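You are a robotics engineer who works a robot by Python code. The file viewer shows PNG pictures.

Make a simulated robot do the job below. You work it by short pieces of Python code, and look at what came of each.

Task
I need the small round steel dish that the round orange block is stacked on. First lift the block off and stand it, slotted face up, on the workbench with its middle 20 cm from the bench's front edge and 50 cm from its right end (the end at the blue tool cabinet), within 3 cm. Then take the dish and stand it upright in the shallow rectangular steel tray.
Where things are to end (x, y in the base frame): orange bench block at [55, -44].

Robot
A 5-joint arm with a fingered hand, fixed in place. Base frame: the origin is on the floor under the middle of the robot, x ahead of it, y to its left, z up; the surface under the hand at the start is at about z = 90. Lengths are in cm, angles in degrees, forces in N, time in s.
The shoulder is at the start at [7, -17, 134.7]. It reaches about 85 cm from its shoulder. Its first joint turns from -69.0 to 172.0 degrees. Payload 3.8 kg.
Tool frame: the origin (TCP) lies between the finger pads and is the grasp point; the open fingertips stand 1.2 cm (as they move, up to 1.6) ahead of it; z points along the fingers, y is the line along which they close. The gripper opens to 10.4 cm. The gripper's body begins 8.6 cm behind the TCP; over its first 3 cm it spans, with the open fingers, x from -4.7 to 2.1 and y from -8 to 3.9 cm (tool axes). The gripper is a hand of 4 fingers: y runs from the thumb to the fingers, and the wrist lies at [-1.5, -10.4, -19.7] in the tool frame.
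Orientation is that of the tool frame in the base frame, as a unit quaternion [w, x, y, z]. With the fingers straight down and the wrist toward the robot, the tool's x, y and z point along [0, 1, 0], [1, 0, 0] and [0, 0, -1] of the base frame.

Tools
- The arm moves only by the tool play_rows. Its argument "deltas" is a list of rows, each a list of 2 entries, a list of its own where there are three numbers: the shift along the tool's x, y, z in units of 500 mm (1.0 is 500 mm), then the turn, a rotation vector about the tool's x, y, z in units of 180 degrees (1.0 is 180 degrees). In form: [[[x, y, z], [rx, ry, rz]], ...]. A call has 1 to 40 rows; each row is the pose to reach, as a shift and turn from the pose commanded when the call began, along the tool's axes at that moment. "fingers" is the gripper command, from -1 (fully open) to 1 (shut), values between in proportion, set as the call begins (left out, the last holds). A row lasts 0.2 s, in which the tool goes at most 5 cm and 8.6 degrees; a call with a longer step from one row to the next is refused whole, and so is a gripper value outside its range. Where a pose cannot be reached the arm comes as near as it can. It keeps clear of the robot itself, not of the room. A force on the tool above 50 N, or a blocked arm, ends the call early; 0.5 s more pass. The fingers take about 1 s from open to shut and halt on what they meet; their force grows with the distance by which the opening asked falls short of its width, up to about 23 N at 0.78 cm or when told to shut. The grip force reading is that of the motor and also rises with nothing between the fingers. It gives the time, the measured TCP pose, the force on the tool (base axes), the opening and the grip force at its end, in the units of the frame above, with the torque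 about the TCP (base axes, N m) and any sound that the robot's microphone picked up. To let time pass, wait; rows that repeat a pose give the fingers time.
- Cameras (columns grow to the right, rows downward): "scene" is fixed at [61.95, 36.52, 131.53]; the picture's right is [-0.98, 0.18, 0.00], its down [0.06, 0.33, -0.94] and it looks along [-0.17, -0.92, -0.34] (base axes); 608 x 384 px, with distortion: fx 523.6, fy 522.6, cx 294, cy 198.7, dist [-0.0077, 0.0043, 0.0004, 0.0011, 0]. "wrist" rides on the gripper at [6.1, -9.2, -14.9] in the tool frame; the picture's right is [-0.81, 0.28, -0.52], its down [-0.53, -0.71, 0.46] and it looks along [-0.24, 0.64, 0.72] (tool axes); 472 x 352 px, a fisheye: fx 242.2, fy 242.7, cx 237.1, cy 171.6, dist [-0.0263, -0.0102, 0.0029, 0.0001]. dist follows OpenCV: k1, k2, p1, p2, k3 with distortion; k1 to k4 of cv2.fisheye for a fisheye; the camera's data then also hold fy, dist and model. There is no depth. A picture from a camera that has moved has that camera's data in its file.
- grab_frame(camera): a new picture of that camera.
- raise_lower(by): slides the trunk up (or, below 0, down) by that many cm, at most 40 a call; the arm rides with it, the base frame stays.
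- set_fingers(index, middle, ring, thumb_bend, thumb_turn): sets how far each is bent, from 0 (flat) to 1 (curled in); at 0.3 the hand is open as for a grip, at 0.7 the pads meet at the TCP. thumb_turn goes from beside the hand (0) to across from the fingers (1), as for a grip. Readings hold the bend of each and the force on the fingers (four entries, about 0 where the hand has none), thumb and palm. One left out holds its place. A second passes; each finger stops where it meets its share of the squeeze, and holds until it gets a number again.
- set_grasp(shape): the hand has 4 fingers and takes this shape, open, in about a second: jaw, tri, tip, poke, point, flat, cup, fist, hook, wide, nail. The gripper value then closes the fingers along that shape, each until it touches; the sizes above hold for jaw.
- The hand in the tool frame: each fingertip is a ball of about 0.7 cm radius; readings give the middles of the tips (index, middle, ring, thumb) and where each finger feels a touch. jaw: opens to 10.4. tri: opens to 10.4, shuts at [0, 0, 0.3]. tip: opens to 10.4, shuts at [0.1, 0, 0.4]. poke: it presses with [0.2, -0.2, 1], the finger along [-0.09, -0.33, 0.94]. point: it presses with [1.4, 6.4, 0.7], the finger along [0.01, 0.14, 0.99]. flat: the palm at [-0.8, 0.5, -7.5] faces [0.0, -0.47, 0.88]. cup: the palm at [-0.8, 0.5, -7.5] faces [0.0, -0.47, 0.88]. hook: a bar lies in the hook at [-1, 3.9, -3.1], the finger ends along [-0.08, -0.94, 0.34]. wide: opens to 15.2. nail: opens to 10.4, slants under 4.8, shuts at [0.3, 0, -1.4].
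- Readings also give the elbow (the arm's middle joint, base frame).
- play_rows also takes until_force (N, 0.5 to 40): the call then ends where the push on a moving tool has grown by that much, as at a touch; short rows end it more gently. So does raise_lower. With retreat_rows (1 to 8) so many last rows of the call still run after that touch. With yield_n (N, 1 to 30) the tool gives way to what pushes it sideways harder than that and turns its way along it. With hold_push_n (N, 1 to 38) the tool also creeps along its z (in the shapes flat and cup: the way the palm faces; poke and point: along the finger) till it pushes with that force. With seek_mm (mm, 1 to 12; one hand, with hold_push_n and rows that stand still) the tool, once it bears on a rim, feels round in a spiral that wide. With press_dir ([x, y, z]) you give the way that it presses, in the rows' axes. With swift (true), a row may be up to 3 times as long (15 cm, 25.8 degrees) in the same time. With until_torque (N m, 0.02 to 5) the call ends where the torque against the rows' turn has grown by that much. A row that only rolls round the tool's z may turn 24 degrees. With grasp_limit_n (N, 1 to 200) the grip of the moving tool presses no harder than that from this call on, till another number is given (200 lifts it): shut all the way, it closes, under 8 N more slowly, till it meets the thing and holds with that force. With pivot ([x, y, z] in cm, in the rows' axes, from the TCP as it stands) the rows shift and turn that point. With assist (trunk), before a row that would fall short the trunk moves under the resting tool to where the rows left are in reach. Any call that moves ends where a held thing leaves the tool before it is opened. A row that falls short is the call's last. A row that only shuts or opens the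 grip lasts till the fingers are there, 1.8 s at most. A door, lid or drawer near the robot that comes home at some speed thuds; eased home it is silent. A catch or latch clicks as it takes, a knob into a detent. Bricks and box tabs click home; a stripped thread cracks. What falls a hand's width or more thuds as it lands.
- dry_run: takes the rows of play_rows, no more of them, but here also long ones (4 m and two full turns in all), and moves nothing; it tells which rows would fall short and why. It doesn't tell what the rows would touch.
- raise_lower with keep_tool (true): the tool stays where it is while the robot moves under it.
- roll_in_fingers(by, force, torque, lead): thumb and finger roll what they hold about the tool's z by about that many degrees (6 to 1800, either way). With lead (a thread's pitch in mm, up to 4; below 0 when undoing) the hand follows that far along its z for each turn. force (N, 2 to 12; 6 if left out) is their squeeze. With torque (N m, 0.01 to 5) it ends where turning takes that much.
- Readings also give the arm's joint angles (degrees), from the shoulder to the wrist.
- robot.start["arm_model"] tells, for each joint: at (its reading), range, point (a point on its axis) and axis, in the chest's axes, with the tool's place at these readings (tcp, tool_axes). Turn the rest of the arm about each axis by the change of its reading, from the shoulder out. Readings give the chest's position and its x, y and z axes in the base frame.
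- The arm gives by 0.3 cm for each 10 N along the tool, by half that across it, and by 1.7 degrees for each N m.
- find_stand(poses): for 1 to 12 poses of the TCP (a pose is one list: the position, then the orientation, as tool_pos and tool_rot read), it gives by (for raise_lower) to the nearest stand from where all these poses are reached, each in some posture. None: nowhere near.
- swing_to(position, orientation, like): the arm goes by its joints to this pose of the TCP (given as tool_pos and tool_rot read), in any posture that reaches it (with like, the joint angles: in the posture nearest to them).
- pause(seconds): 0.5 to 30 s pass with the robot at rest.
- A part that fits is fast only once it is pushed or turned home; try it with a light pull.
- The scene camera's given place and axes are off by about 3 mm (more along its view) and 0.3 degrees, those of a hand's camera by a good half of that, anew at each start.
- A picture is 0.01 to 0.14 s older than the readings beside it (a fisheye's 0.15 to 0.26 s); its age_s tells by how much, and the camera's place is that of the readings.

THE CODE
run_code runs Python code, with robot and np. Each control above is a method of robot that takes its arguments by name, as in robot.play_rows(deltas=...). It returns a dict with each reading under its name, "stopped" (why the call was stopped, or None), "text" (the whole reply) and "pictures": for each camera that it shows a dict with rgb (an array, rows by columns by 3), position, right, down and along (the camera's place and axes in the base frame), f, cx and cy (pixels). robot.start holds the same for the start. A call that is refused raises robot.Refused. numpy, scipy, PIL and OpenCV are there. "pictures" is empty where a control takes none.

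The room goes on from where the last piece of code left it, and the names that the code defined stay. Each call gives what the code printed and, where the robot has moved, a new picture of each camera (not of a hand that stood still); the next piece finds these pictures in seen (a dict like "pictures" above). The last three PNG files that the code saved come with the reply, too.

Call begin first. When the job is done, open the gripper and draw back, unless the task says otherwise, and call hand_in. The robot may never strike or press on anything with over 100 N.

Request:
begin()

```text
The code runs in /workdir/runs/start0.
t: 0.0
tool_pos: [52.26, -50.75, 102.88]
tool_rot: [0.001, 0.707, 0.707, 0.0]
ft_force: [-0.4, -0.6, -0.9]
moment: [0.0, -0.03, -0.02]
opening: 10.37
gripper_force: 0.2
shape: jaw
bend: [0.3, 0.3, 0.3, 0.3, 0.97]
finger forces: [0.0, 0.0, 0.0, 0.0, 0.1, 0.1]
fingertips: [[0.62, 5.85, 0.36], [-1.15, 5.84, 0.32], [-2.72, 5.91, 0.03], [0.03, -5.95, 0.21]]
joint angles: [-53.0, 120.2, 0.0, 82.1, 0.0, 8.0, 120.2]
elbow: [22.47, -46.13, 142.73]
trunk travel left (down, up): [-79.9, 14.1]
chest position: [0.06, -0.07, 134.7]
chest axes: [[1.0, 0.0, -0.0001], [0.0, 1.0, 0.0003], [0.0001, -0.0003, 1.0]]
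at 0 s; pictures: scene, wrist
```

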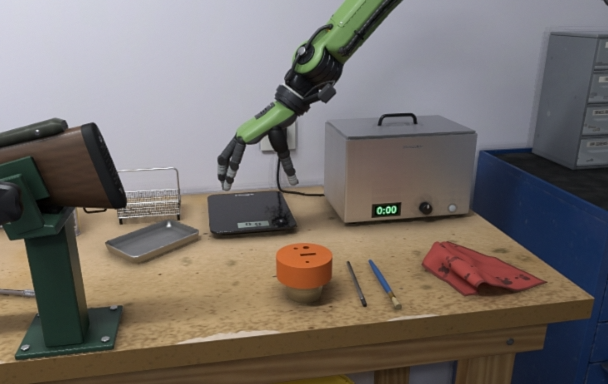

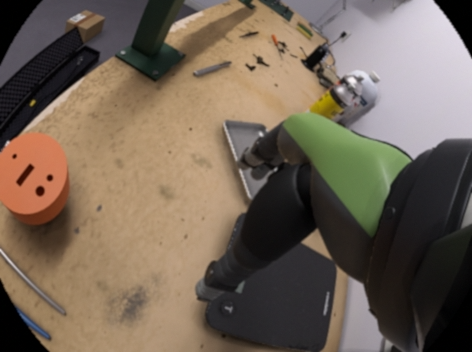

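```python
import pprint
s=robot.start
for k,v in s.items():
    if k!='pictures': print(k, v)
for c,p in s['pictures'].items():
    print(c,{k:v for k,v in p.items() if k!='rgb'})
from PIL import Image
for c,p in s['pictures'].items():
    im=Image.fromarray(p['rgb']); im.resize((im.width*3,im.height*3),Image.LANCZOS).save(f'{c}0.png')
```

```text
stopped None
text t: 0.0
tool_pos: [52.26, -50.75, 102.88]
tool_rot: [0.001, 0.707, 0.707, 0.0]
ft_force: [-0.4, -0.6, -0.9]
moment: [0.0, -0.03, -0.02]
opening: 10.37
gripper_force: 0.2
shape: jaw
bend: [0.3, 0.3, 0.3, 0.3, 0.97]
finger forces: [0.0, 0.0, 0.0, 0.0, 0.1, 0.1]
fingertips: [[0.62, 5.85, 0.36], [-1.15, 5.84, 0.32], [-2.72, 5.91, 0.03], [0.03, -5.95, 0.21]]
joint angles: [-53.0, 120.2, 0.0, 82.1, 0.0, 8.0, 120.2]
elbow: [22.47, -46.13, 142.73]
trunk travel left (down, up): [-79.9, 14.1]
chest position: [0.06, -0.07, 134.7]
chest axes: [[1.0, 0.0, -0.0001], [0.0, 1.0, 0.0003], [0.0001, -0.0003, 1.0]]
t 0.0
tool_pos [52.26, -50.75, 102.88]
tool_rot [0.001, 0.707, 0.707, 0.0]
ft_force [-0.4, -0.6, -0.9]
moment [0.0, -0.03, -0.02]
opening 10.37
gripper_force 0.2
shape jaw
bend [0.3, 0.3, 0.3, 0.3, 0.97]
finger forces [0.0, 0.0, 0.0, 0.0, 0.1, 0.1]
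fingertips [[0.62, 5.85, 0.36], [-1.15, 5.84, 0.32], [-2.72, 5.91, 0.03], [0.03, -5.95, 0.21]]
joint angles [-53.0, 120.2, 0.0, 82.1, 0.0, 8.0, 120.2]
elbow [22.47, -46.13, 142.73]
trunk travel left (down, up) [-79.9, 14.1]
chest position [0.06, -0.07, 134.7]
chest axes [[1.0, 0.0, -0.0001], [0.0, 1.0, 0.0003], [0.0001, -0.0003, 1.0]]
arm_model {'at': [-53.0, 120.24, 0.0, 82.05, 0.0, 7.95, 120.24], 'range': [[-66.0, 170.0], [-23.0, 147.0], [0.0, 0.0], [2.0, 144.0], [0.0, 0.0], [-115.0, 115.0], [-172.0, 172.0]], 'point': [[6.99, -10.0, 0.01], [6.99, -16.92, 0.01], [11.09, -25.72, 3.1], [22.43, -46.25, 7.94], [29.28, -49.87, 2.37], [41.84, -52.18, -12.07], [45.15, -52.18, -16.46]], 'axis': [[0.0, -1.0, 0.0003], [-0.6018, 0.0002, 0.7986], [0.0, 0.0, 0.0], [0.6899, 0.5038, 0.5198], [0.0, 0.0, 0.0], [0.6899, 0.5038, 0.5198], [0.6018, -0.0002, -0.7986]], 'slides': [False, False, False, False, False, False, False], 'tcp': [52.28, -50.68, -31.79], 'tool_axes': [[-0.0001, 1.0, -0.0003], [1.0, 0.0001, 0.0], [0.0, -0.0003, -1.0]]}
scene {'position': array([ 61.95,  36.52, 131.53]), 'right': array([-0.9832,  0.1827,  0.    ]), 'down': array([ 0.0621,  0.3344, -0.9404]), 'along': array([-0.1718, -0.9246, -0.3401]), 'f': 523.6, 'cx': 294.0, 'cy': 198.7, 'fy': 522.6, 'dist': array([-0.0077,  0.0043,  0.0004,  0.0011,  0.    ]), 'model': 'radial', 'age_s': 0.113}
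wrist {'position': array([ 43.11, -44.53, 117.68]), 'right': array([ 0.2753, -0.8106,  0.5168]), 'down': array([-0.7131, -0.5327, -0.4558]), 'along': array([ 0.6448, -0.2431, -0.7246]), 'f': 242.2, 'cx': 237.1, 'cy': 171.6, 'fy': 242.7, 'dist': array([-0.0263, -0.0102,  0.0029,  0.0001]), 'model': 'fisheye', 'age_s': 0.222}
at 0 s; pictures: scene0.png, wrist0.png
```

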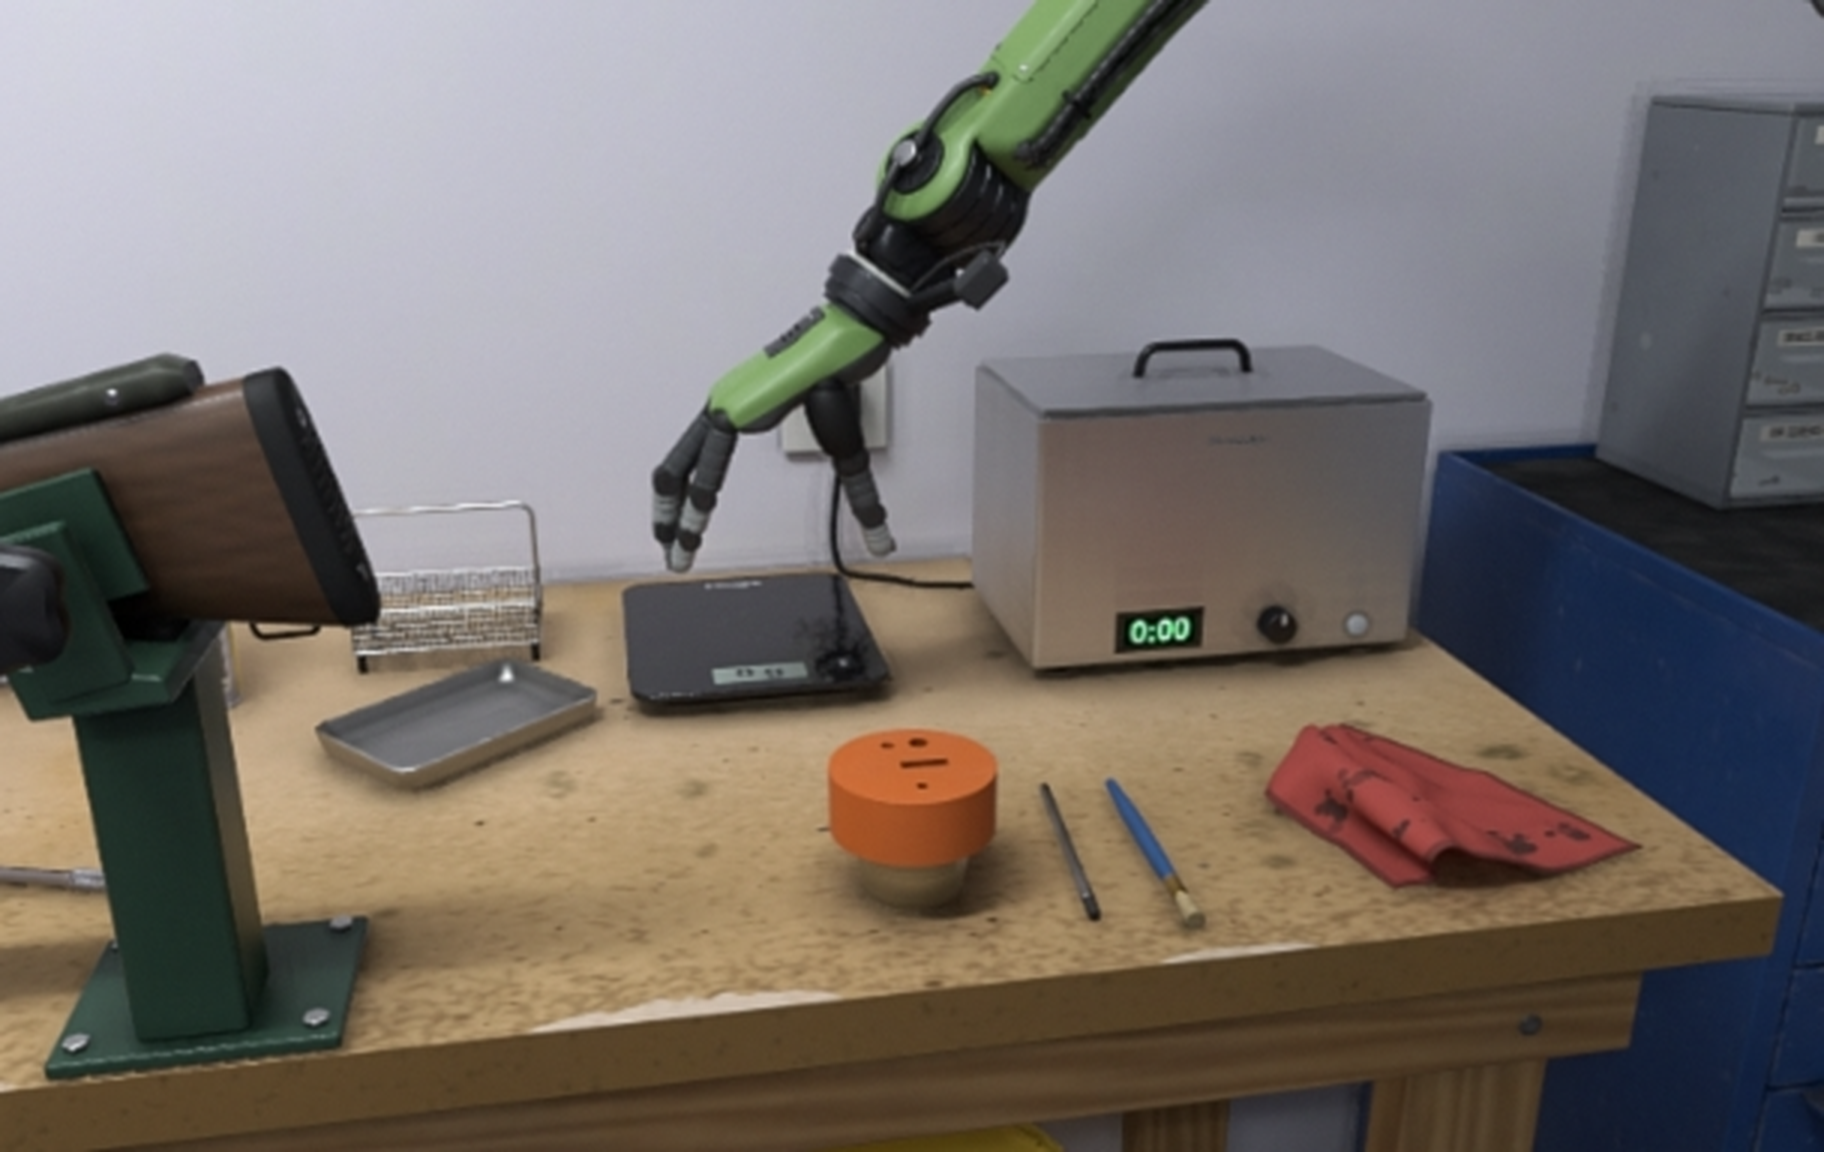

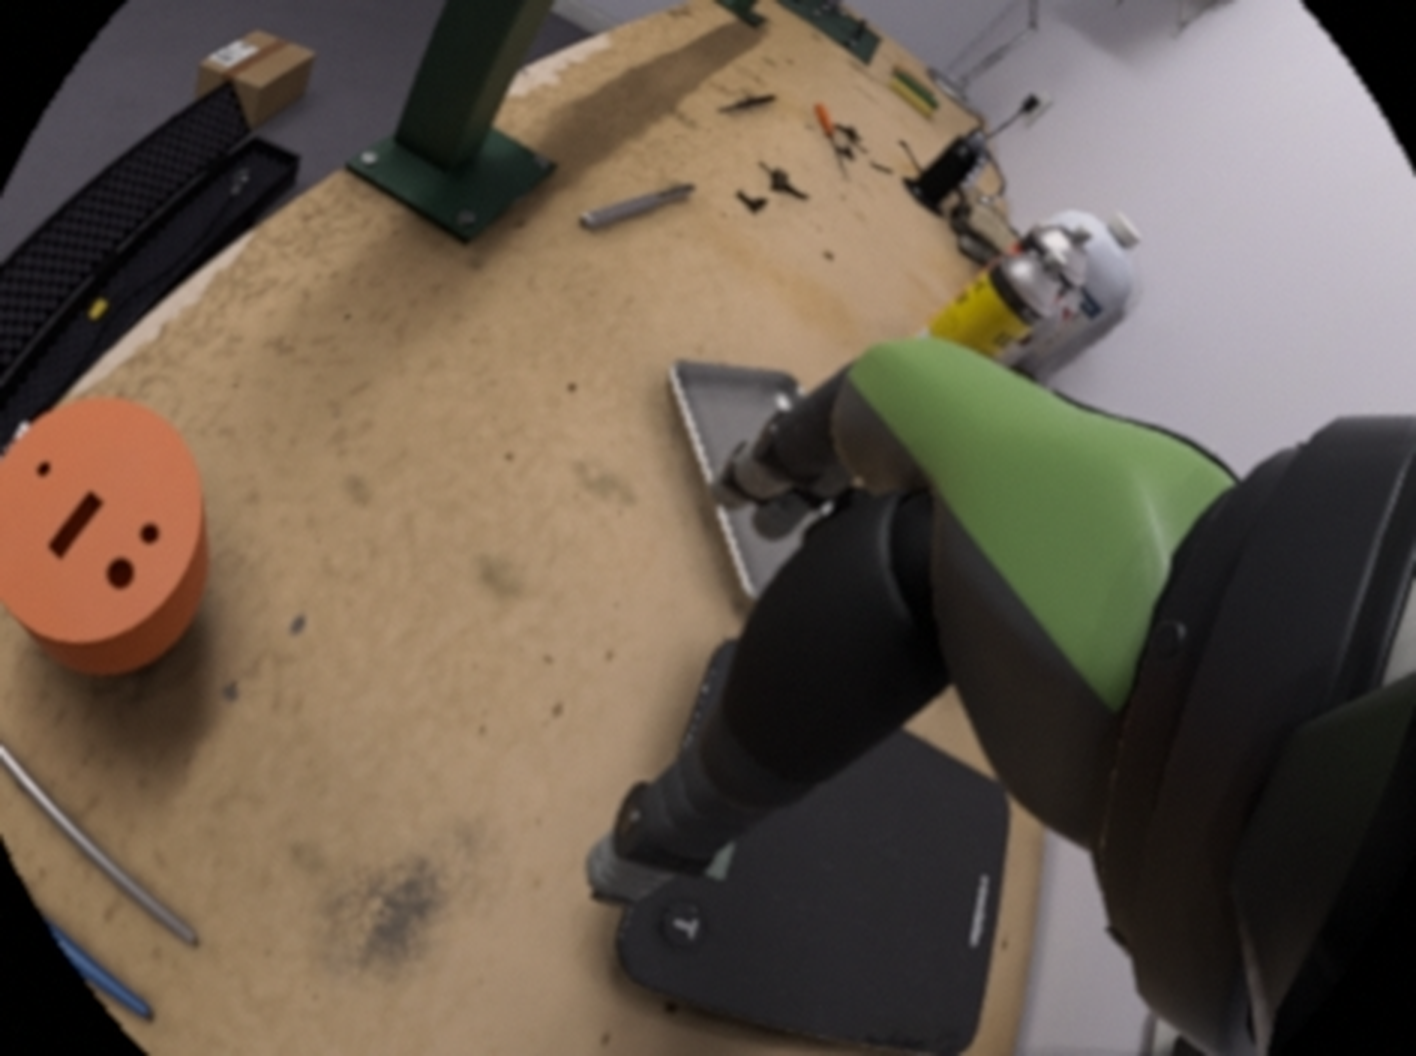

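```python
import cv2
from scipy.spatial.transform import Rotation as Rot
np.set_printoptions(precision=2,suppress=True,linewidth=150)
def Kof(p): return np.array([[p['f'],0,p['cx']],[0,p['fy'],p['cy']],[0,0,1.]])
def Rof(p): return np.array([p['right'],p['down'],p['along']]).T
def ray(p,u,v):
    pt=np.array([[[u,v]]],float)
    if p['model']=='fisheye': n=cv2.fisheye.undistortPoints(pt,Kof(p),np.array(p['dist'],float))[0,0]
    else: n=cv2.undistortPoints(pt,Kof(p),np.array(p['dist'],float))[0,0]
    d=Rof(p)@np.array([n[0],n[1],1.]); return np.array(p['position'],float),d/np.linalg.norm(d)
def onz(p,u,v,z):
    o,d=ray(p,u,v); return o+d*(z-o[2])/d[2]
def proj(p,X):
    X=np.atleast_2d(np.array(X,float)); c=(X-p['position'])@Rof(p)
    if p['model']=='fisheye':
        r=np.hypot(c[:,0],c[:,1]); th=np.arctan2(r,c[:,2]); k=p['dist']
        td=th*(1+k[0]*th**2+k[1]*th**4+k[2]*th**6+k[3]*th**8)
        return np.stack([p['f']*td*c[:,0]/r+p['cx'],p['fy']*td*c[:,1]/r+p['cy']],1)
    return cv2.projectPoints(c,np.zeros(3),np.zeros(3),Kof(p),np.array(p['dist'],float))[0][:,0]
def tri(*obs):
    A=np.zeros((3,3));b=np.zeros(3);rs=[]
    for p,u,v in obs:
        o,d=ray(p,u,v);M=np.eye(3)-np.outer(d,d);A+=M;b+=M@o;rs.append((o,M))
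    X=np.linalg.solve(A,b); return X,[round(float(np.linalg.norm(M@(X-o))),2) for o,M in rs]
S0=s['pictures']['scene'];W0=s['pictures']['wrist']
def u3(x,y): return ((x+.5)/3-.5,(y+.5)/3-.5)
print('slot',tri((S0,*u3(923,763)),(W0,*u3(76,524))))
print('small hole',tri((S0,*u3(922,786)),(W0,*u3(43,468))))
print('big hole',tri((S0,*u3(918,742)),(W0,*u3(120,573))))
print('mid hole',tri((S0,*u3(887,745)),(W0,*u3(150,533))))
print('rod end',tri((S0,*u3(1045,786)),(W0,*u3(195,941))))
print('brush end',tri((S0,*u3(1110,782)),(W0,*u3(150,1015))))
print('tray corner',tri((S0,*u3(410,775)),(W0,*u3(675,366))))
print('vise corner',tri((S0,*u3(367,918)),(W0,*u3(468,235))))
print('spot',tri((S0,*u3(480,822)),(W0,*u3(572,387))))
print('spot',tri((S0,*u3(693,789)),(W0,*u3(497,576))))
for n,uv in dict(corner=(1780,893),edge1=(540,1030),edge2=(0,1092),edge3=(1200,958),right=(1420,632),dishb=(912,908),scaleFL=(635,705),scaleFR=(890,690),t1=(318,735),t2=(410,775),t3=(597,697),t4=(505,660)).items():
    print(n,onz(S0,*u3(*uv),90),onz(S0,*u3(*uv),92))
```

```text
slot (array([ 47.2 , -33.  ,  97.02]), [0.2, 0.2])
small hole (array([ 47.77, -30.55,  97.  ]), [0.21, 0.21])
big hole (array([ 46.97, -35.35,  97.07]), [0.2, 0.2])
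mid hole (array([ 48.58, -35.36,  97.05]), [0.19, 0.19])
rod end (array([ 38.21, -41.87,  90.44]), [0.32, 0.32])
brush end (array([ 34.46, -41.39,  90.55]), [0.32, 0.32])
tray corner (array([ 73.88, -48.02,  91.56]), [0.17, 0.17])
vise corner (array([ 74.64, -33.83,  90.69]), [0.08, 0.08])
spot (array([ 69.77, -44.01,  90.1 ]), [0.0, 0.0])
spot (array([ 57.9 , -45.7 ,  90.24]), [0.06, 0.06])
corner [  4.05 -24.23  90.  ] [  6.84 -21.3   92.  ]
edge1 [ 66.13 -23.85  90.  ] [ 65.93 -20.94  92.  ]
edge2 [ 88.19 -23.51  90.  ] [ 86.92 -20.61  92.  ]
edge3 [ 35.4  -23.98  90.  ] [ 36.68 -21.07  92.  ]
right [  3.69 -61.81  90.  ] [  6.49 -57.08  92.  ]
dishb [ 47.94 -30.9   90.  ] [ 48.62 -27.66  92.  ]
scaleFL [ 60.7  -58.93  90.  ] [ 60.76 -54.33  92.  ]
scaleFR [ 43.85 -58.33  90.  ] [ 44.72 -53.76  92.  ]
t1 [ 80.42 -57.85  90.  ] [ 79.53 -53.31  92.  ]
t2 [ 74.2  -50.99  90.  ] [ 73.61 -46.78  92.  ]
t3 [ 63.13 -60.71  90.  ] [ 63.07 -56.03  92.  ]
t4 [ 69.38 -68.47  90.  ] [ 69.02 -63.41  92.  ]
at 0 s; pictures: none, as the robot has not moved
```

```python
from scipy.optimize import least_squares
AM=s['arm_model']; IDX=[0,1,3,5,6]
def fk(q,chz=134.7,full=False):
    R=np.eye(3);t=np.zeros(3);pts=[]
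    for i in range(7):
        a=np.array(AM['axis'][i]);p=np.array(AM['point'][i])
        pts.append(R@p+t+np.array([0.06,-0.07,chz]))
        if np.linalg.norm(a)<.5: continue
        Ri=Rot.from_rotvec(a/np.linalg.norm(a)*np.radians(q[i]-AM['at'][i])).as_matrix()
        t=t+R@(p-Ri@p);R=R@Ri
    P=R@np.array(AM['tcp'])+t+np.array([0.0,-0.07,chz]); Rt=R@np.array(AM['tool_axes']).T
    return (P,Rt,pts) if full else (P,Rt)
def q2R(q): return Rot.from_quat([q[1],q[2],q[3],q[0]]).as_matrix()
def R2q(R):
    q=Rot.from_matrix(R).as_quat(); return [q[3],q[0],q[1],q[2]]
R0=np.array([[0,1,0],[1,0,0],[0,0,-1.]]).T
def Rz(a): return Rot.from_euler('z',a,degrees=True).as_matrix()
lo=np.array([AM['range'][i][0] for i in IDX]);hi=np.array([AM['range'][i][1] for i in IDX])
def full(x):
    q=np.zeros(7);q[IDX]=x[:5];return q
def ik6(P,R,q0=None,chz0=134.7):
    x0=np.r_[np.array(AM['at'] if q0 is None else q0)[IDX],chz0]
    def f(x):
        p,r=fk(full(x),x[5]); return np.r_[p-P,np.degrees(Rot.from_matrix(r@R.T).as_rotvec())*.5,(x[5]-chz0)*1e-3]
    r=least_squares(f,x0,bounds=(np.r_[lo,55],np.r_[hi,148.8])); return r.x,np.linalg.norm(r.fun[:6])
for name,P in dict(block=[47.4,-33,95.3],place=[55,-44,92],dish=[47.4,-33,92],tray=[71.5,-55.5,92.5]).items():
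    for yaw in [-60,-45,-30,-15,0,15,30,45]:
        x,e=ik6(np.array(P),Rz(yaw)@R0); print(name,yaw,x,round(e,2))
def crop(p,box,sc,name,marks=None):
    im=Image.fromarray(p['rgb']).crop(box); im=im.resize((im.width*sc,im.height*sc),Image.BICUBIC)
    if marks is not None:
        from PIL import ImageDraw
        d=ImageDraw.Draw(im)
        for u,v in marks:
            x=(u-box[0]+.5)*sc-.5;y=(v-box[1]+.5)*sc-.5; d.ellipse([x-1.5,y-1.5,x+1.5,y+1.5],fill=(0,255,255))
    im.save(name)
crop(S0,(260,230,350,320),10,'a.png')
crop(S0,(95,205,215,275),10,'b.png')
```

```text
block -60 [-65.73 126.71 122.66 -55.4  172.   134.25] 12.41
block -45 [-66.   134.99 119.7  -49.92 172.   133.94] 7.92
block -30 [-66.   139.4  117.72 -45.72 164.67 134.05] 3.91
block -15 [-65.94 142.83 115.5  -40.42 155.87 134.31] 0.0
block 0 [-52.99 131.27 117.93 -27.91 131.28 129.23] 0.0
block 15 [-47.54 125.25 114.94 -13.93 113.69 127.45] 0.0
block 30 [-44.9  123.3  110.18   0.93 100.41 126.11] 0.0
block 45 [-43.25 124.26 104.78  16.23  89.88 124.2 ] 0.0
place -60 [-66.   127.85  97.83 -32.01 172.   130.49] 11.85
place -45 [-66.   132.82  94.5  -25.78 170.14 129.61] 7.24
place -30 [-66.   135.36  92.04 -20.71 160.69 129.4 ] 3.17
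place -15 [-63.18 135.51  90.33 -13.16 148.32 127.83] 0.0
place 0 [-52.99 129.43  90.01   0.   129.44 122.59] 0.0
place 15 [-47.11 127.    85.73  15.53 115.47 118.44] 0.0
place 30 [-42.79 127.61  78.87  33.47 105.06 113.25] 0.0
place 45 [-35.6  133.32  64.71  61.1  100.71 100.42] 0.0
dish -60 [-65.73 126.71 122.66 -55.4  172.   130.95] 12.41
dish -45 [-66.   134.99 119.7  -49.92 172.   130.64] 7.92
dish -30 [-66.   139.4  117.72 -45.72 164.67 130.75] 3.91
dish -15 [-65.94 142.83 115.5  -40.42 155.87 131.01] 0.0
dish 0 [-52.99 131.27 117.93 -27.91 131.28 125.93] 0.0
dish 15 [-47.54 125.25 114.94 -13.93 113.69 124.15] 0.0
dish 30 [-44.9  123.3  110.18   0.93 100.41 122.81] 0.0
dish 45 [-43.25 124.26 104.78  16.23  89.88 120.9 ] 0.0
tray -60 [-66.   136.58  51.46  12.54 172.   115.24] 15.12
tray -45 [-66.   140.27  40.9   26.3  172.   110.17] 9.4
tray -30 [-66.   143.29  29.8   39.6  168.15 104.62] 5.13
tray -15 [-66.   144.75  26.13  45.03 157.73 103.  ] 3.45
tray 0 [-61.61 144.8   28.84  48.23 145.12 100.79] 5.69
tray 15 [-55.43 143.81  34.53  50.84 131.32  98.76] 8.58
tray 30 [-51.68 142.82  38.62  54.39 117.4   98.32] 11.42
tray 45 [-50.14 142.04  40.91  59.14 103.04  98.96] 13.98
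at 0 s; pictures: a.png, b.png
```

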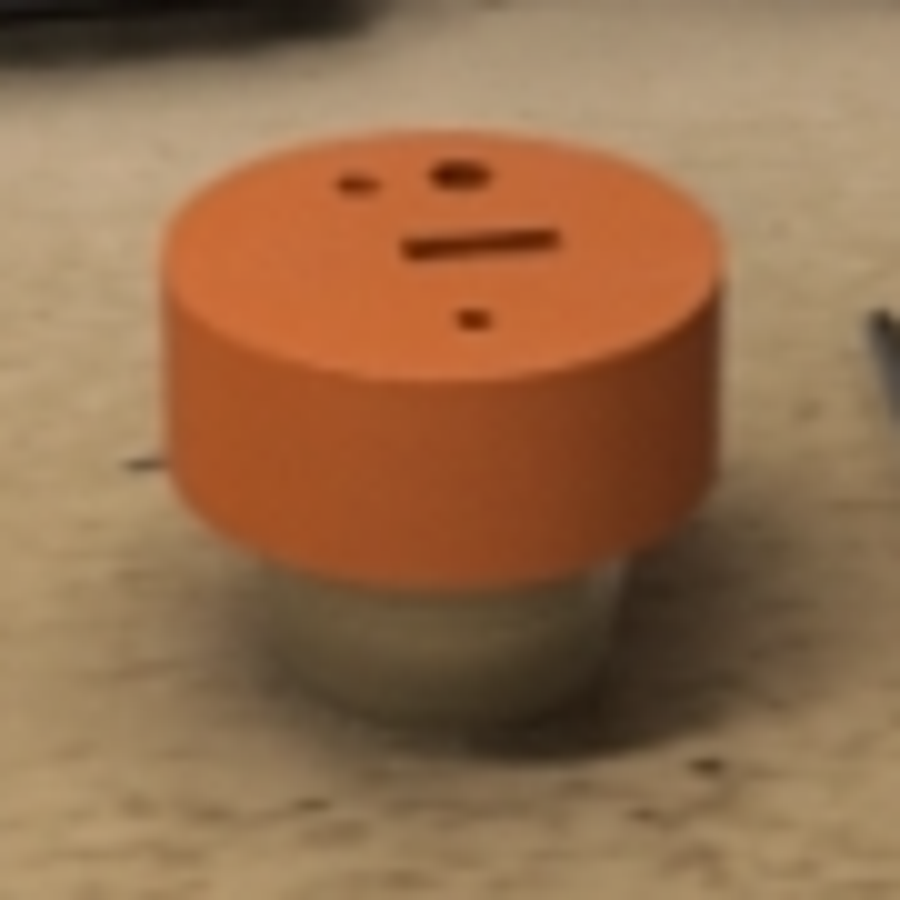

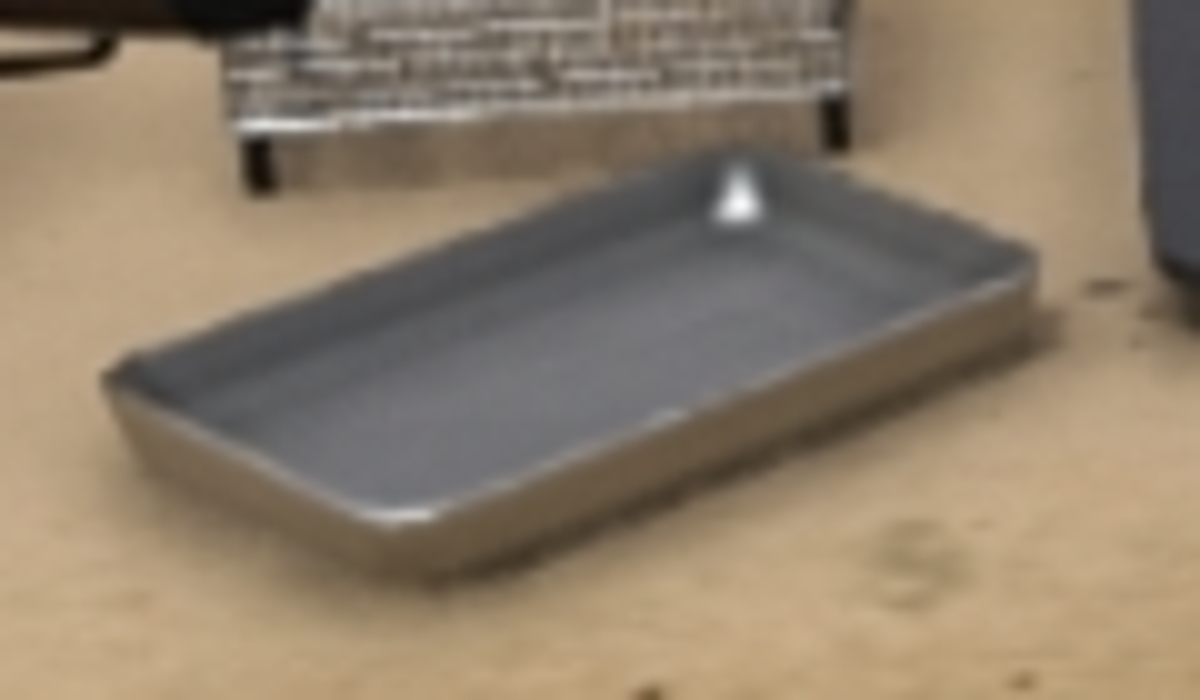

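```python
def uc(box,sc,x,y): return (box[0]+(x+.5)/sc-.5,box[1]+(y+.5)/sc-.5)
bA=(260,230,350,320);bB=(95,205,215,275)
def fitc(P):
    P=np.array(P);r=least_squares(lambda x:np.hypot(P[:,0]-x[0],P[:,1]-x[1])-x[2],[*P[:,:2].mean(0),3]);return r.x,np.abs(r.fun).max()
top=[(162,262),(200,200),(300,145),(440,127),(580,148),(680,197),(724,258),(680,320),(580,365),(440,381),(300,362),(200,315)]
print('top scene',fitc([onz(S0,*uc(bA,10,*p),97.0) for p in top]))
wt=[(100,398),(160,417),(195,465),(204,515),(190,575),(150,622),(85,641),(30,620),(40,420)]
print('top wrist',fitc([onz(W0,*u3(*p),97.0) for p in wt]))
for z in [93.2,93.5,93.8]:
    print(z,'bottom',fitc([onz(S0,*uc(bA,10,*p),z) for p in [(170,475),(230,542),(330,580),(440,592),(560,578),(660,540),(718,475)]]))
print('dish base',fitc([onz(S0,*uc(bA,10,*p),90.1) for p in [(275,655),(330,705),(440,730),(550,705),(605,655)]]))
for z in [91.4,91.7]:
    T=np.array([onz(S0,*uc(bB,10,*p),z) for p in [(85,375),(395,530),(1055,262),(740,135)]]);print(T,T.mean(0),[np.linalg.norm(T[i]-T[i-1]) for i in range(4)])
print('basket feet',onz(S0,*uc(bB,10,260,192),90),onz(S0,*uc(bB,10,838,150),90))
print('rifle butt guess', [ (y,) + tuple((lambda o,d:o+d*(y-o[1])/d[1])(*ray(S0,*u3(378,610))).round(1)) for y in (-26,-29,-32)])
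print('rifle butt top', [ (y,) + tuple((lambda o,d:o+d*(y-o[1])/d[1])(*ray(S0,*u3(285,370))).round(1)) for y in (-26,-29,-32)])
for uv in [(1035,672),(1415,640),(975,590)]: print('cleaner',onz(S0,*u3(*uv),90.5))
print('vise',[onz(S0,*u3(*uv),90.7) for uv in [(367,918),(340,1043),(47,1070)]])
```

```text
top scene (array([ 47.56, -32.92,   4.21]), np.float64(0.170745619657648))
top wrist (array([ 48.03, -33.14,   4.09]), np.float64(0.1342502067645066))
93.2 bottom (array([ 47.42, -33.56,   4.22]), np.float64(0.0375814548183504))
93.5 bottom (array([ 47.53, -33.01,   4.19]), np.float64(0.03728731351744763))
93.8 bottom (array([ 47.65, -32.46,   4.15]), np.float64(0.03699317221591514))
dish base (array([ 47.5 , -33.26,   2.57]), np.float64(0.05462703560059934))
[[ 80.44 -55.95  91.4 ]
 [ 74.19 -48.29  91.4 ]
 [ 62.81 -57.99  91.4 ]
 [ 69.05 -65.81  91.4 ]] [ 71.62 -57.01  91.4 ] [np.float64(15.063974108004683), np.float64(9.883337333103555), np.float64(14.95104574367995), np.float64(9.997250033931655)]
[[ 80.3  -55.26  91.7 ]
 [ 74.1  -47.66  91.7 ]
 [ 62.81 -57.29  91.7 ]
 [ 69.   -65.04  91.7 ]] [ 71.55 -56.31  91.7 ] [np.float64(14.951360297080154), np.float64(9.809452429043487), np.float64(14.839276151776035), np.float64(9.922513552242666)]
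basket feet [ 78.93 -67.97  90.  ] [ 67.24 -68.14  90.  ]
rifle butt guess [(-26, np.float64(71.2), np.float64(-26.0), np.float64(109.4)), (-29, np.float64(71.7), np.float64(-29.0), np.float64(108.3)), (-32, np.float64(72.1), np.float64(-32.0), np.float64(107.2))]
rifle butt top [(-26, np.float64(73.6), np.float64(-26.0), np.float64(119.3)), (-29, np.float64(74.2), np.float64(-29.0), np.float64(118.7)), (-32, np.float64(74.7), np.float64(-32.0), np.float64(118.2))]
cleaner [ 33.82 -58.43  90.5 ]
cleaner [  5.53 -59.23  90.5 ]
cleaner [ 33.89 -75.32  90.5 ]
vise [array([ 74.56, -33.69,  90.7 ]), array([ 74.48, -23.43,  90.7 ]), array([ 86.29, -23.7 ,  90.7 ])]
at 0 s; pictures: none, as the robot has not moved
```

```python
st=dict(s)
def cur(): return np.array(st['tool_pos'],float),q2R(st['tool_rot'])
def upd(r,show=True):
    global st
    st=r
    if show:
        P,R=cur()
        print({k:r.get(k) for k in ['stopped','t','tool_pos','ft_force','moment','opening','gripper_force','joint angles','finger forces','chest position']})
        print('  z-axis',R[:,2].round(3),'y-axis',R[:,1].round(3))
    return r
def rows_to(P,R=None,step=2.0,rstep=4.0,hold=0):
    P0,Rc=cur(); R=Rc if R is None else R
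    d=Rc.T@(np.array(P,float)-P0); rv=np.degrees(Rot.from_matrix(Rc.T@R).as_rotvec())
    n=int(max(1,np.ceil(np.linalg.norm(d)/step),np.ceil(np.linalg.norm(rv)/rstep)))
    rows=[[(d*k/n/50).tolist(),(rv*k/n/180).tolist()] for k in range(1,n+1)]
    return rows+[rows[-1]]*hold
def go(P,R=None,step=2.0,rstep=4.0,hold=0,**kw): return upd(robot.play_rows(deltas=rows_to(P,R,step,rstep,hold),**kw))
def dry(P,R=None,step=2.0,rstep=4.0):
    r=robot.dry_run(deltas=rows_to(P,R,step,rstep)); print(r['text']); return r
r=dry([47.7,-32.6,103],R0)
print(robot.find_stand(poses=[[47.7,-32.6,103]+R2q(R0)])['text'])
```

```text
would fall short: row 1, 2, 3, 4, 5, 6, 7, 8, 9, 10 (row 1: the arm can't take that pose from this posture; short by 1.5 cm and 0.0 degrees; no clear posture reaches the last pose from here; it does with the tool turned by [21.0, 21.0, 0.0] degrees about the base axes; with assist the robot looks for a place from which the rows are in reach)
fingertips at the last pose, as now bent (base frame): [[53.5, -32.0, 102.7], [53.6, -33.7, 102.6], [53.6, -35.4, 103.0], [41.8, -32.6, 102.8]]
by: None
at 0 s; pictures: scene, wrist
```

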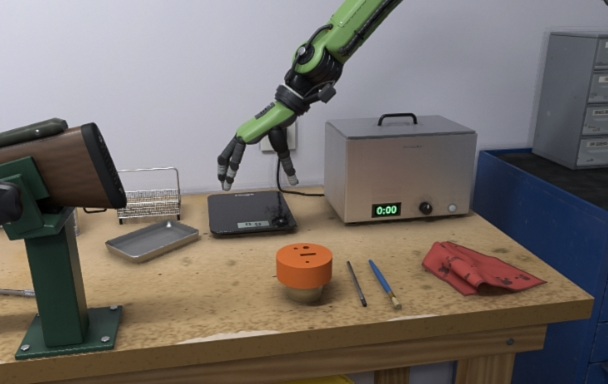

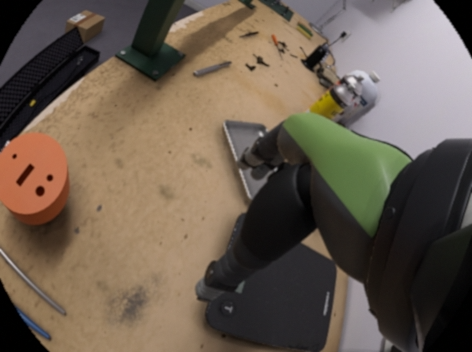

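```python
P0,Rc=cur()
for k in range(0,11,2):
    P=P0+(np.array([47.7,-32.6,103])-P0)*k/10
    x,e=ik6(P,R0);print(P,x,round(e,3))
def rows_from(poses):
    P0,Rc=cur()
    return [[(Rc.T@(P-P0)/50).tolist(),(Rot.from_matrix(Rc.T@R).as_rotvec()/np.pi).tolist()] for P,R in poses]
xt,e=ik6(np.array([47.7,-32.6,103]),R0)
q0=np.array(st['joint angles']);q1=full(xt)
poses=[fk(q0+(q1-q0)*k/12,134.7) for k in range(1,13)]
print(np.array([p[0] for p in poses]))
print(robot.dry_run(deltas=rows_from(poses))['text'])
print(robot.find_stand(poses=[list(poses[-1][0])+R2q(poses[-1][1])])['text'])
```

```text
[ 52.26 -50.75 102.88] [-52.99 120.2   82.07   7.94 120.22 134.69] 0.0
[ 51.35 -47.12 102.9 ] [-52.99 120.81  90.18  -0.17 120.82 136.26] 0.0
[ 50.44 -43.49 102.93] [-52.99 122.18  97.72  -7.71 122.2  137.14] 0.0
[ 49.52 -39.86 102.95] [-52.99 124.46 104.84 -14.83 124.48 137.44] 0.0
[ 48.61 -36.23 102.98] [-52.99 127.86 111.61 -21.6  127.87 137.26] 0.0
[ 47.7 -32.6 103. ] [-52.99 132.63 118.01 -28.   132.65 136.69] 0.0
[[ 52.33 -49.09 102.55]
 [ 52.34 -47.48 102.25]
 [ 52.25 -45.88 101.97]
 [ 52.07 -44.29 101.73]
 [ 51.8  -42.71 101.51]
 [ 51.45 -41.16 101.33]
 [ 51.02 -39.64 101.18]
 [ 50.5  -38.16 101.07]
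 [ 49.91 -36.7  101.  ]
 [ 49.24 -35.29 100.96]
 [ 48.5  -33.92 100.97]
 [ 47.7  -32.6  101.01]]
every row is in reach
fingertips at the last pose, as now bent (base frame): [[53.5, -32.0, 100.7], [53.6, -33.7, 100.6], [53.6, -35.4, 101.0], [41.8, -32.6, 100.8]]
by: 0.0
at 0 s; pictures: scene, wrist
```

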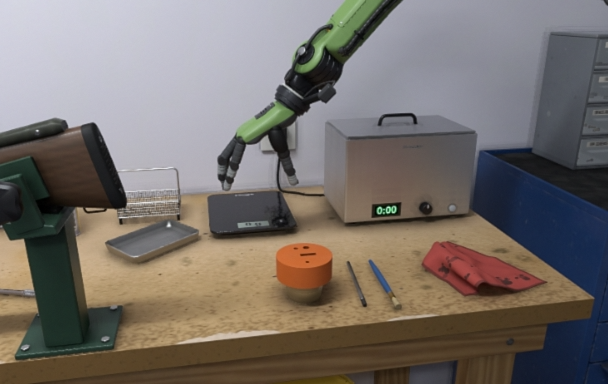

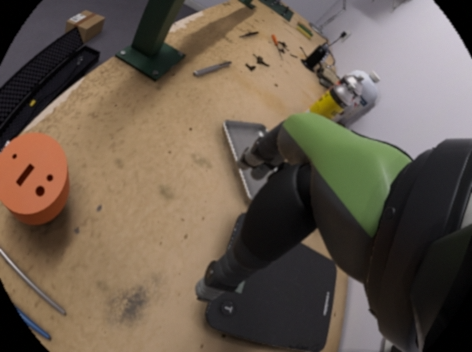

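```python
def ikxy(xy,R,q0=None):
    # joints for given xy and orientation; z follows from the trunk
    q0=np.array(st['joint angles'] if q0 is None else q0)
    def f(x):
        p,r=fk(full(x),0); return np.r_[p[:2]-np.array(xy),np.degrees(Rot.from_matrix(r@R.T).as_rotvec())*.5]
    r=least_squares(f,np.clip(q0[IDX],lo+.01,hi-.01),bounds=(lo,hi)); return full(r.x),np.linalg.norm(r.fun)
def plan(xy,R,step=1.5,rstep=3):
    P0,Rc=cur(); chz=st['chest position'][2]
    q=np.array(st['joint angles']); q,e=ikxy(P0[:2],Rc,q); dz=P0[2]-fk(q,chz)[0][2]
    rv=Rot.from_matrix(R@Rc.T).as_rotvec()
    n=int(max(1,np.ceil(np.linalg.norm(np.array(xy)-P0[:2])/step),np.ceil(np.degrees(np.linalg.norm(rv))/rstep)))
    poses=[];emax=0
    for k in range(1,n+1):
        q,e=ikxy(P0[:2]+(np.array(xy)-P0[:2])*k/n,Rot.from_rotvec(rv*k/n).as_matrix()@Rc,q);emax=max(emax,e)
        P,Rr=fk(q,chz);poses.append((P+[0,0,dz],Rr))
    print('plan n',n,'err',round(emax,3),'dz',round(dz,2),'z',np.array([p[0][2] for p in poses]),'q',q)
    return poses
def run(poses,**kw): return upd(robot.play_rows(deltas=rows_from(poses),**kw))
def rl(by,**kw): return upd(robot.raise_lower(by=float(by),**kw))
rl(4)
ps=plan([47.7,-32.6],R0)
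run(ps)
```

```text
{'stopped': None, 't': 1.1, 'tool_pos': [52.24, -50.66, 106.87], 'ft_force': [-0.1, -0.4, -0.7], 'moment': [0.03, -0.03, -0.04], 'opening': 10.37, 'gripper_force': 0.1, 'joint angles': [-53.0, 120.2, 0.0, 82.1, 0.0, 7.9, 120.3], 'finger forces': [0.1, 0.0, 0.1, 0.0, 0.0, 0.0], 'chest position': [0.13, -0.05, 138.59]}
  z-axis [-0. -0. -1.] y-axis [ 1. -0. -0.]
plan n 13 err 0.0 dz 0.18 z [106.2  105.64 105.18 104.83 104.57 104.39 104.29 104.26 104.3  104.41 104.58 104.81 105.08] q [-52.99 132.63   0.   118.01   0.   -28.   132.65]
{'stopped': None, 't': 4.2, 'tool_pos': [47.83, -32.58, 104.84], 'ft_force': [0.1, -0.3, 0.1], 'moment': [-0.02, 0.0, 0.01], 'opening': 10.37, 'gripper_force': 0.0, 'joint angles': [-52.9, 132.5, 0.0, 118.0, 0.0, -28.0, 132.5], 'finger forces': [0.0, 0.0, 0.0, 0.0, 0.0, 0.0], 'chest position': [0.05, 0.02, 138.76]}
  z-axis [ 0. -0. -1.] y-axis [1. 0. 0.]
at 4 s; pictures: scene, wrist
```

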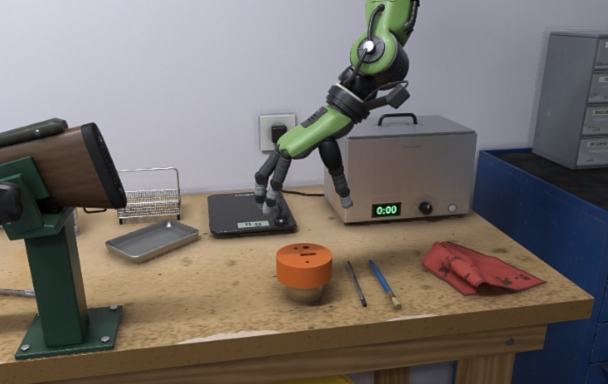

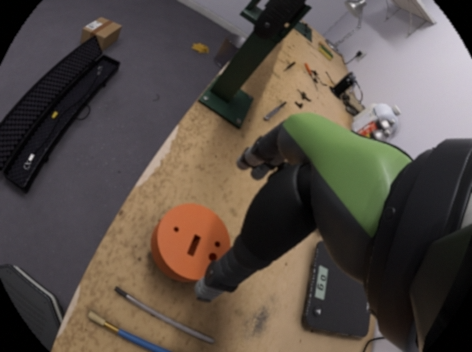

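```python
W1=seen['wrist'];S1=seen['scene']
bC=(140,190,250,300)
def circ(c,r,z,n=48): a=np.linspace(0,2*np.pi,n,endpoint=False);return np.stack([c[0]+r*np.cos(a),c[1]+r*np.sin(a),np.full(n,z)],1)
crop(W1,bC,9,'a.png',np.vstack([proj(W1,circ((47.7,-33),4.15,97)),proj(W1,circ((47.7,-33),4.15,93.5,24))]))
P,R=cur(); tips=np.array(st['fingertips'])@R.T+P; print(tips)
crop(S1,(230,150,380,320),6,'b.png',np.vstack([proj(S1,tips),proj(S1,circ((47.7,-33),4.15,97))]))
```

```text
[[ 53.68 -31.96 104.49]
 [ 53.67 -33.73 104.53]
 [ 53.74 -35.3  104.82]
 [ 41.88 -32.55 104.62]]
at 4 s; pictures: a.png, b.png
```

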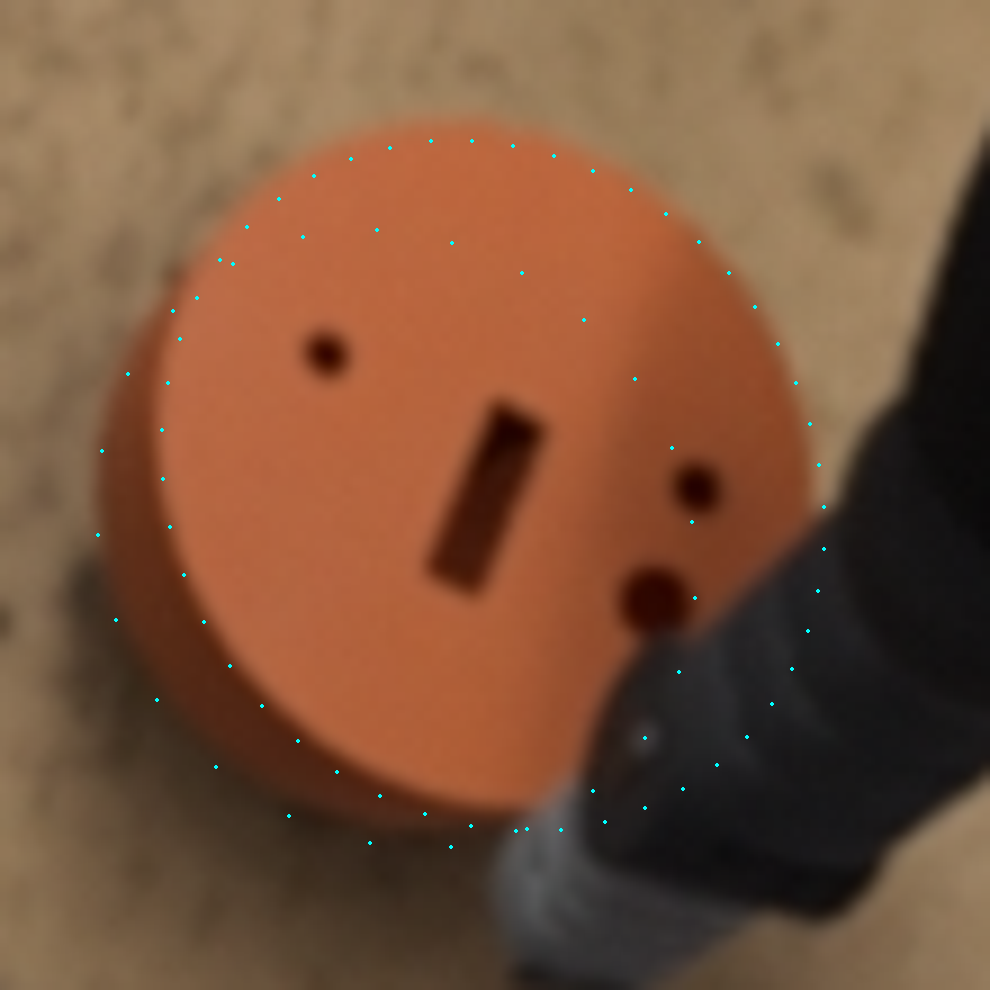

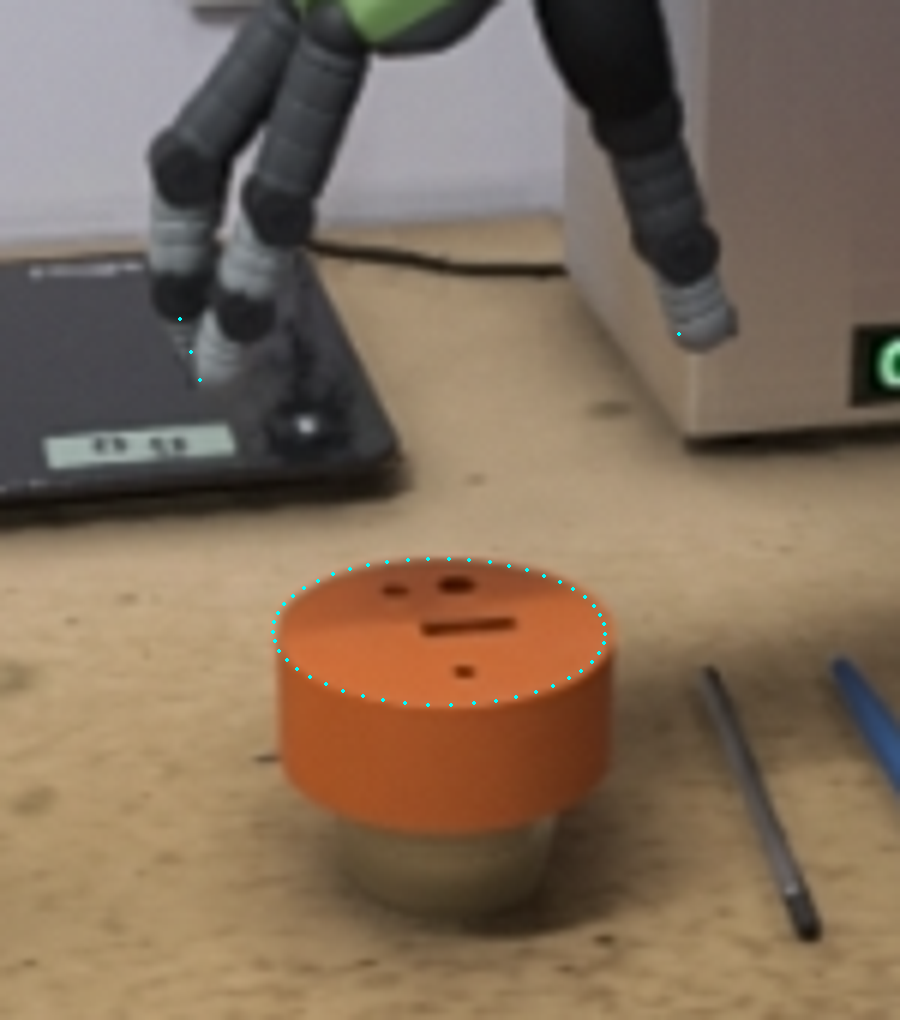

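```python
wt=[(450,115),(600,160),(720,265),(795,390),(812,490),(500,808),(370,775),(250,680),(175,540),(155,420),(190,280),(290,170)]
print(fitc([onz(W1,*uc(bC,9,*p),97.0) for p in wt]))
run(plan([48.05,-32.5],R0))
rl(99.0-st['tool_pos'][2])
rl(95.7-st['tool_pos'][2],until_force=4)
```

```text
(array([ 47.87, -32.79,   4.12]), np.float64(0.09755407440922514))
plan n 1 err 0.0 dz -0.31 z [104.93] q [-52.99 133.48   0.   117.6    0.   -27.59 133.5 ]
{'stopped': None, 't': 4.7, 'tool_pos': [47.91, -32.63, 105.1], 'ft_force': [0.0, 0.3, -0.6], 'moment': [-0.01, 0.01, -0.01], 'opening': 10.37, 'gripper_force': 0.0, 'joint angles': [-52.9, 132.9, 0.0, 117.6, 0.0, -27.5, 132.9], 'finger forces': [0.0, 0.0, 0.1, 0.0, 0.0, 0.1], 'chest position': [0.06, 0.02, 138.76]}
  z-axis [ 0. -0. -1.] y-axis [1. 0. 0.]
{'stopped': None, 't': 6.0, 'tool_pos': [48.06, -32.63, 99.05], 'ft_force': [0.3, 0.0, 0.9], 'moment': [-0.01, 0.02, 0.04], 'opening': 10.37, 'gripper_force': 0.0, 'joint angles': [-52.8, 133.0, 0.0, 117.7, 0.0, -27.5, 133.0], 'finger forces': [0.0, 0.0, 0.0, 0.0, 0.0, 0.1], 'chest position': [-0.01, -0.08, 132.58]}
  z-axis [ 0.  0. -1.] y-axis [1. 0. 0.]
{'stopped': None, 't': 8.8, 'tool_pos': [48.08, -32.56, 95.73], 'ft_force': [0.8, -0.1, 0.4], 'moment': [-0.01, -0.02, -0.02], 'opening': 10.37, 'gripper_force': 0.1, 'joint angles': [-52.9, 133.0, 0.0, 117.6, 0.0, -27.5, 133.1], 'finger forces': [0.0, 0.1, 0.0, 0.1, 0.0, 0.1], 'chest position': [-0.01, 0.05, 129.21]}
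  z-axis [ 0.  0. -1.] y-axis [1. 0. 0.]
at 9 s; pictures: scene, wrist
```

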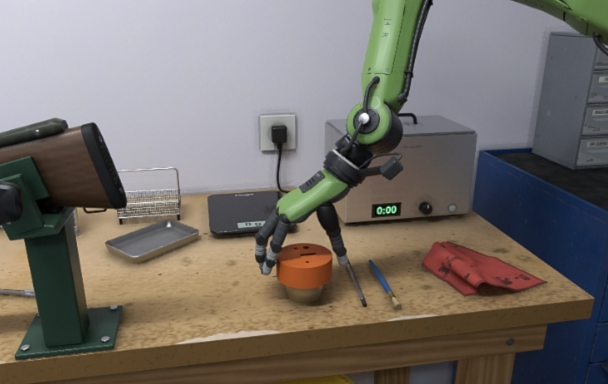

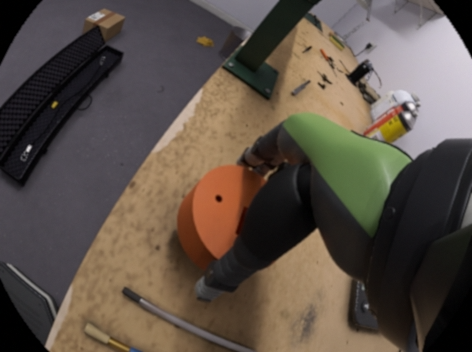

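```python
Z=[[0,0,0],[0,0,0]]
r=upd(robot.play_rows(deltas=[Z]*6,fingers=1,grasp_limit_n=14))
print(r['text'])
p=robot.grab_frame(camera='scene')['pictures']['scene']
crop(p,(230,170,380,320),6,'b.png')
```

```text
{'stopped': None, 't': 11.2, 'tool_pos': [48.07, -32.57, 95.71], 'ft_force': [-0.7, -0.9, 0.8], 'moment': [0.01, 0.01, 0.05], 'opening': 7.88, 'gripper_force': 14.3, 'joint angles': [-52.9, 133.1, 0.0, 117.5, 0.0, -27.4, 133.1], 'finger forces': [7.1, 3.8, 1.4, 0.1, 12.8, 0.0], 'chest position': [-0.02, 0.06, 129.21]}
  z-axis [ 0.  0. -1.] y-axis [1. 0. 0.]
t: 11.2
tool_pos: [48.07, -32.57, 95.71]
tool_rot: [0.0, 0.707, 0.707, 0.0]
ft_force: [-0.7, -0.9, 0.8]
mean force: [-0.51, 0.08, 0.11]
moment: [0.01, 0.01, 0.05]
opening: 7.88
gripper_force: 14.3
shape: jaw
bend: [0.4, 0.4, 0.44, 0.4, 0.99]
finger forces: [7.1, 3.8, 1.4, 0.1, 12.8, 0.0]
fingertips: [[0.58, 4.55, 0.41], [-1.09, 4.64, 0.43], [-2.85, 4.02, -0.03], [-0.02, -4.53, 0.29]]
touch: [[0.55, 4.12, 0.36], [-1.04, 4.09, 0.44], [-2.54, 3.69, -0.01], [-0.03, -4.08, 0.31]]
joint angles: [-52.9, 133.1, 0.0, 117.5, 0.0, -27.4, 133.1]
elbow: [27.0, -42.16, 140.86]
joints allow a turn about the tool's z of: [0.0, 0.0]
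trunk travel left (down, up): [-74.5, 19.5]
chest position: [-0.02, 0.06, 129.21]
chest axes: [[1.0, 0.0, 0.0001], [0.0, 1.0, 0.0002], [-0.0001, -0.0002, 1.0]]
at 11 s; pictures: scene, wrist, b.png
```

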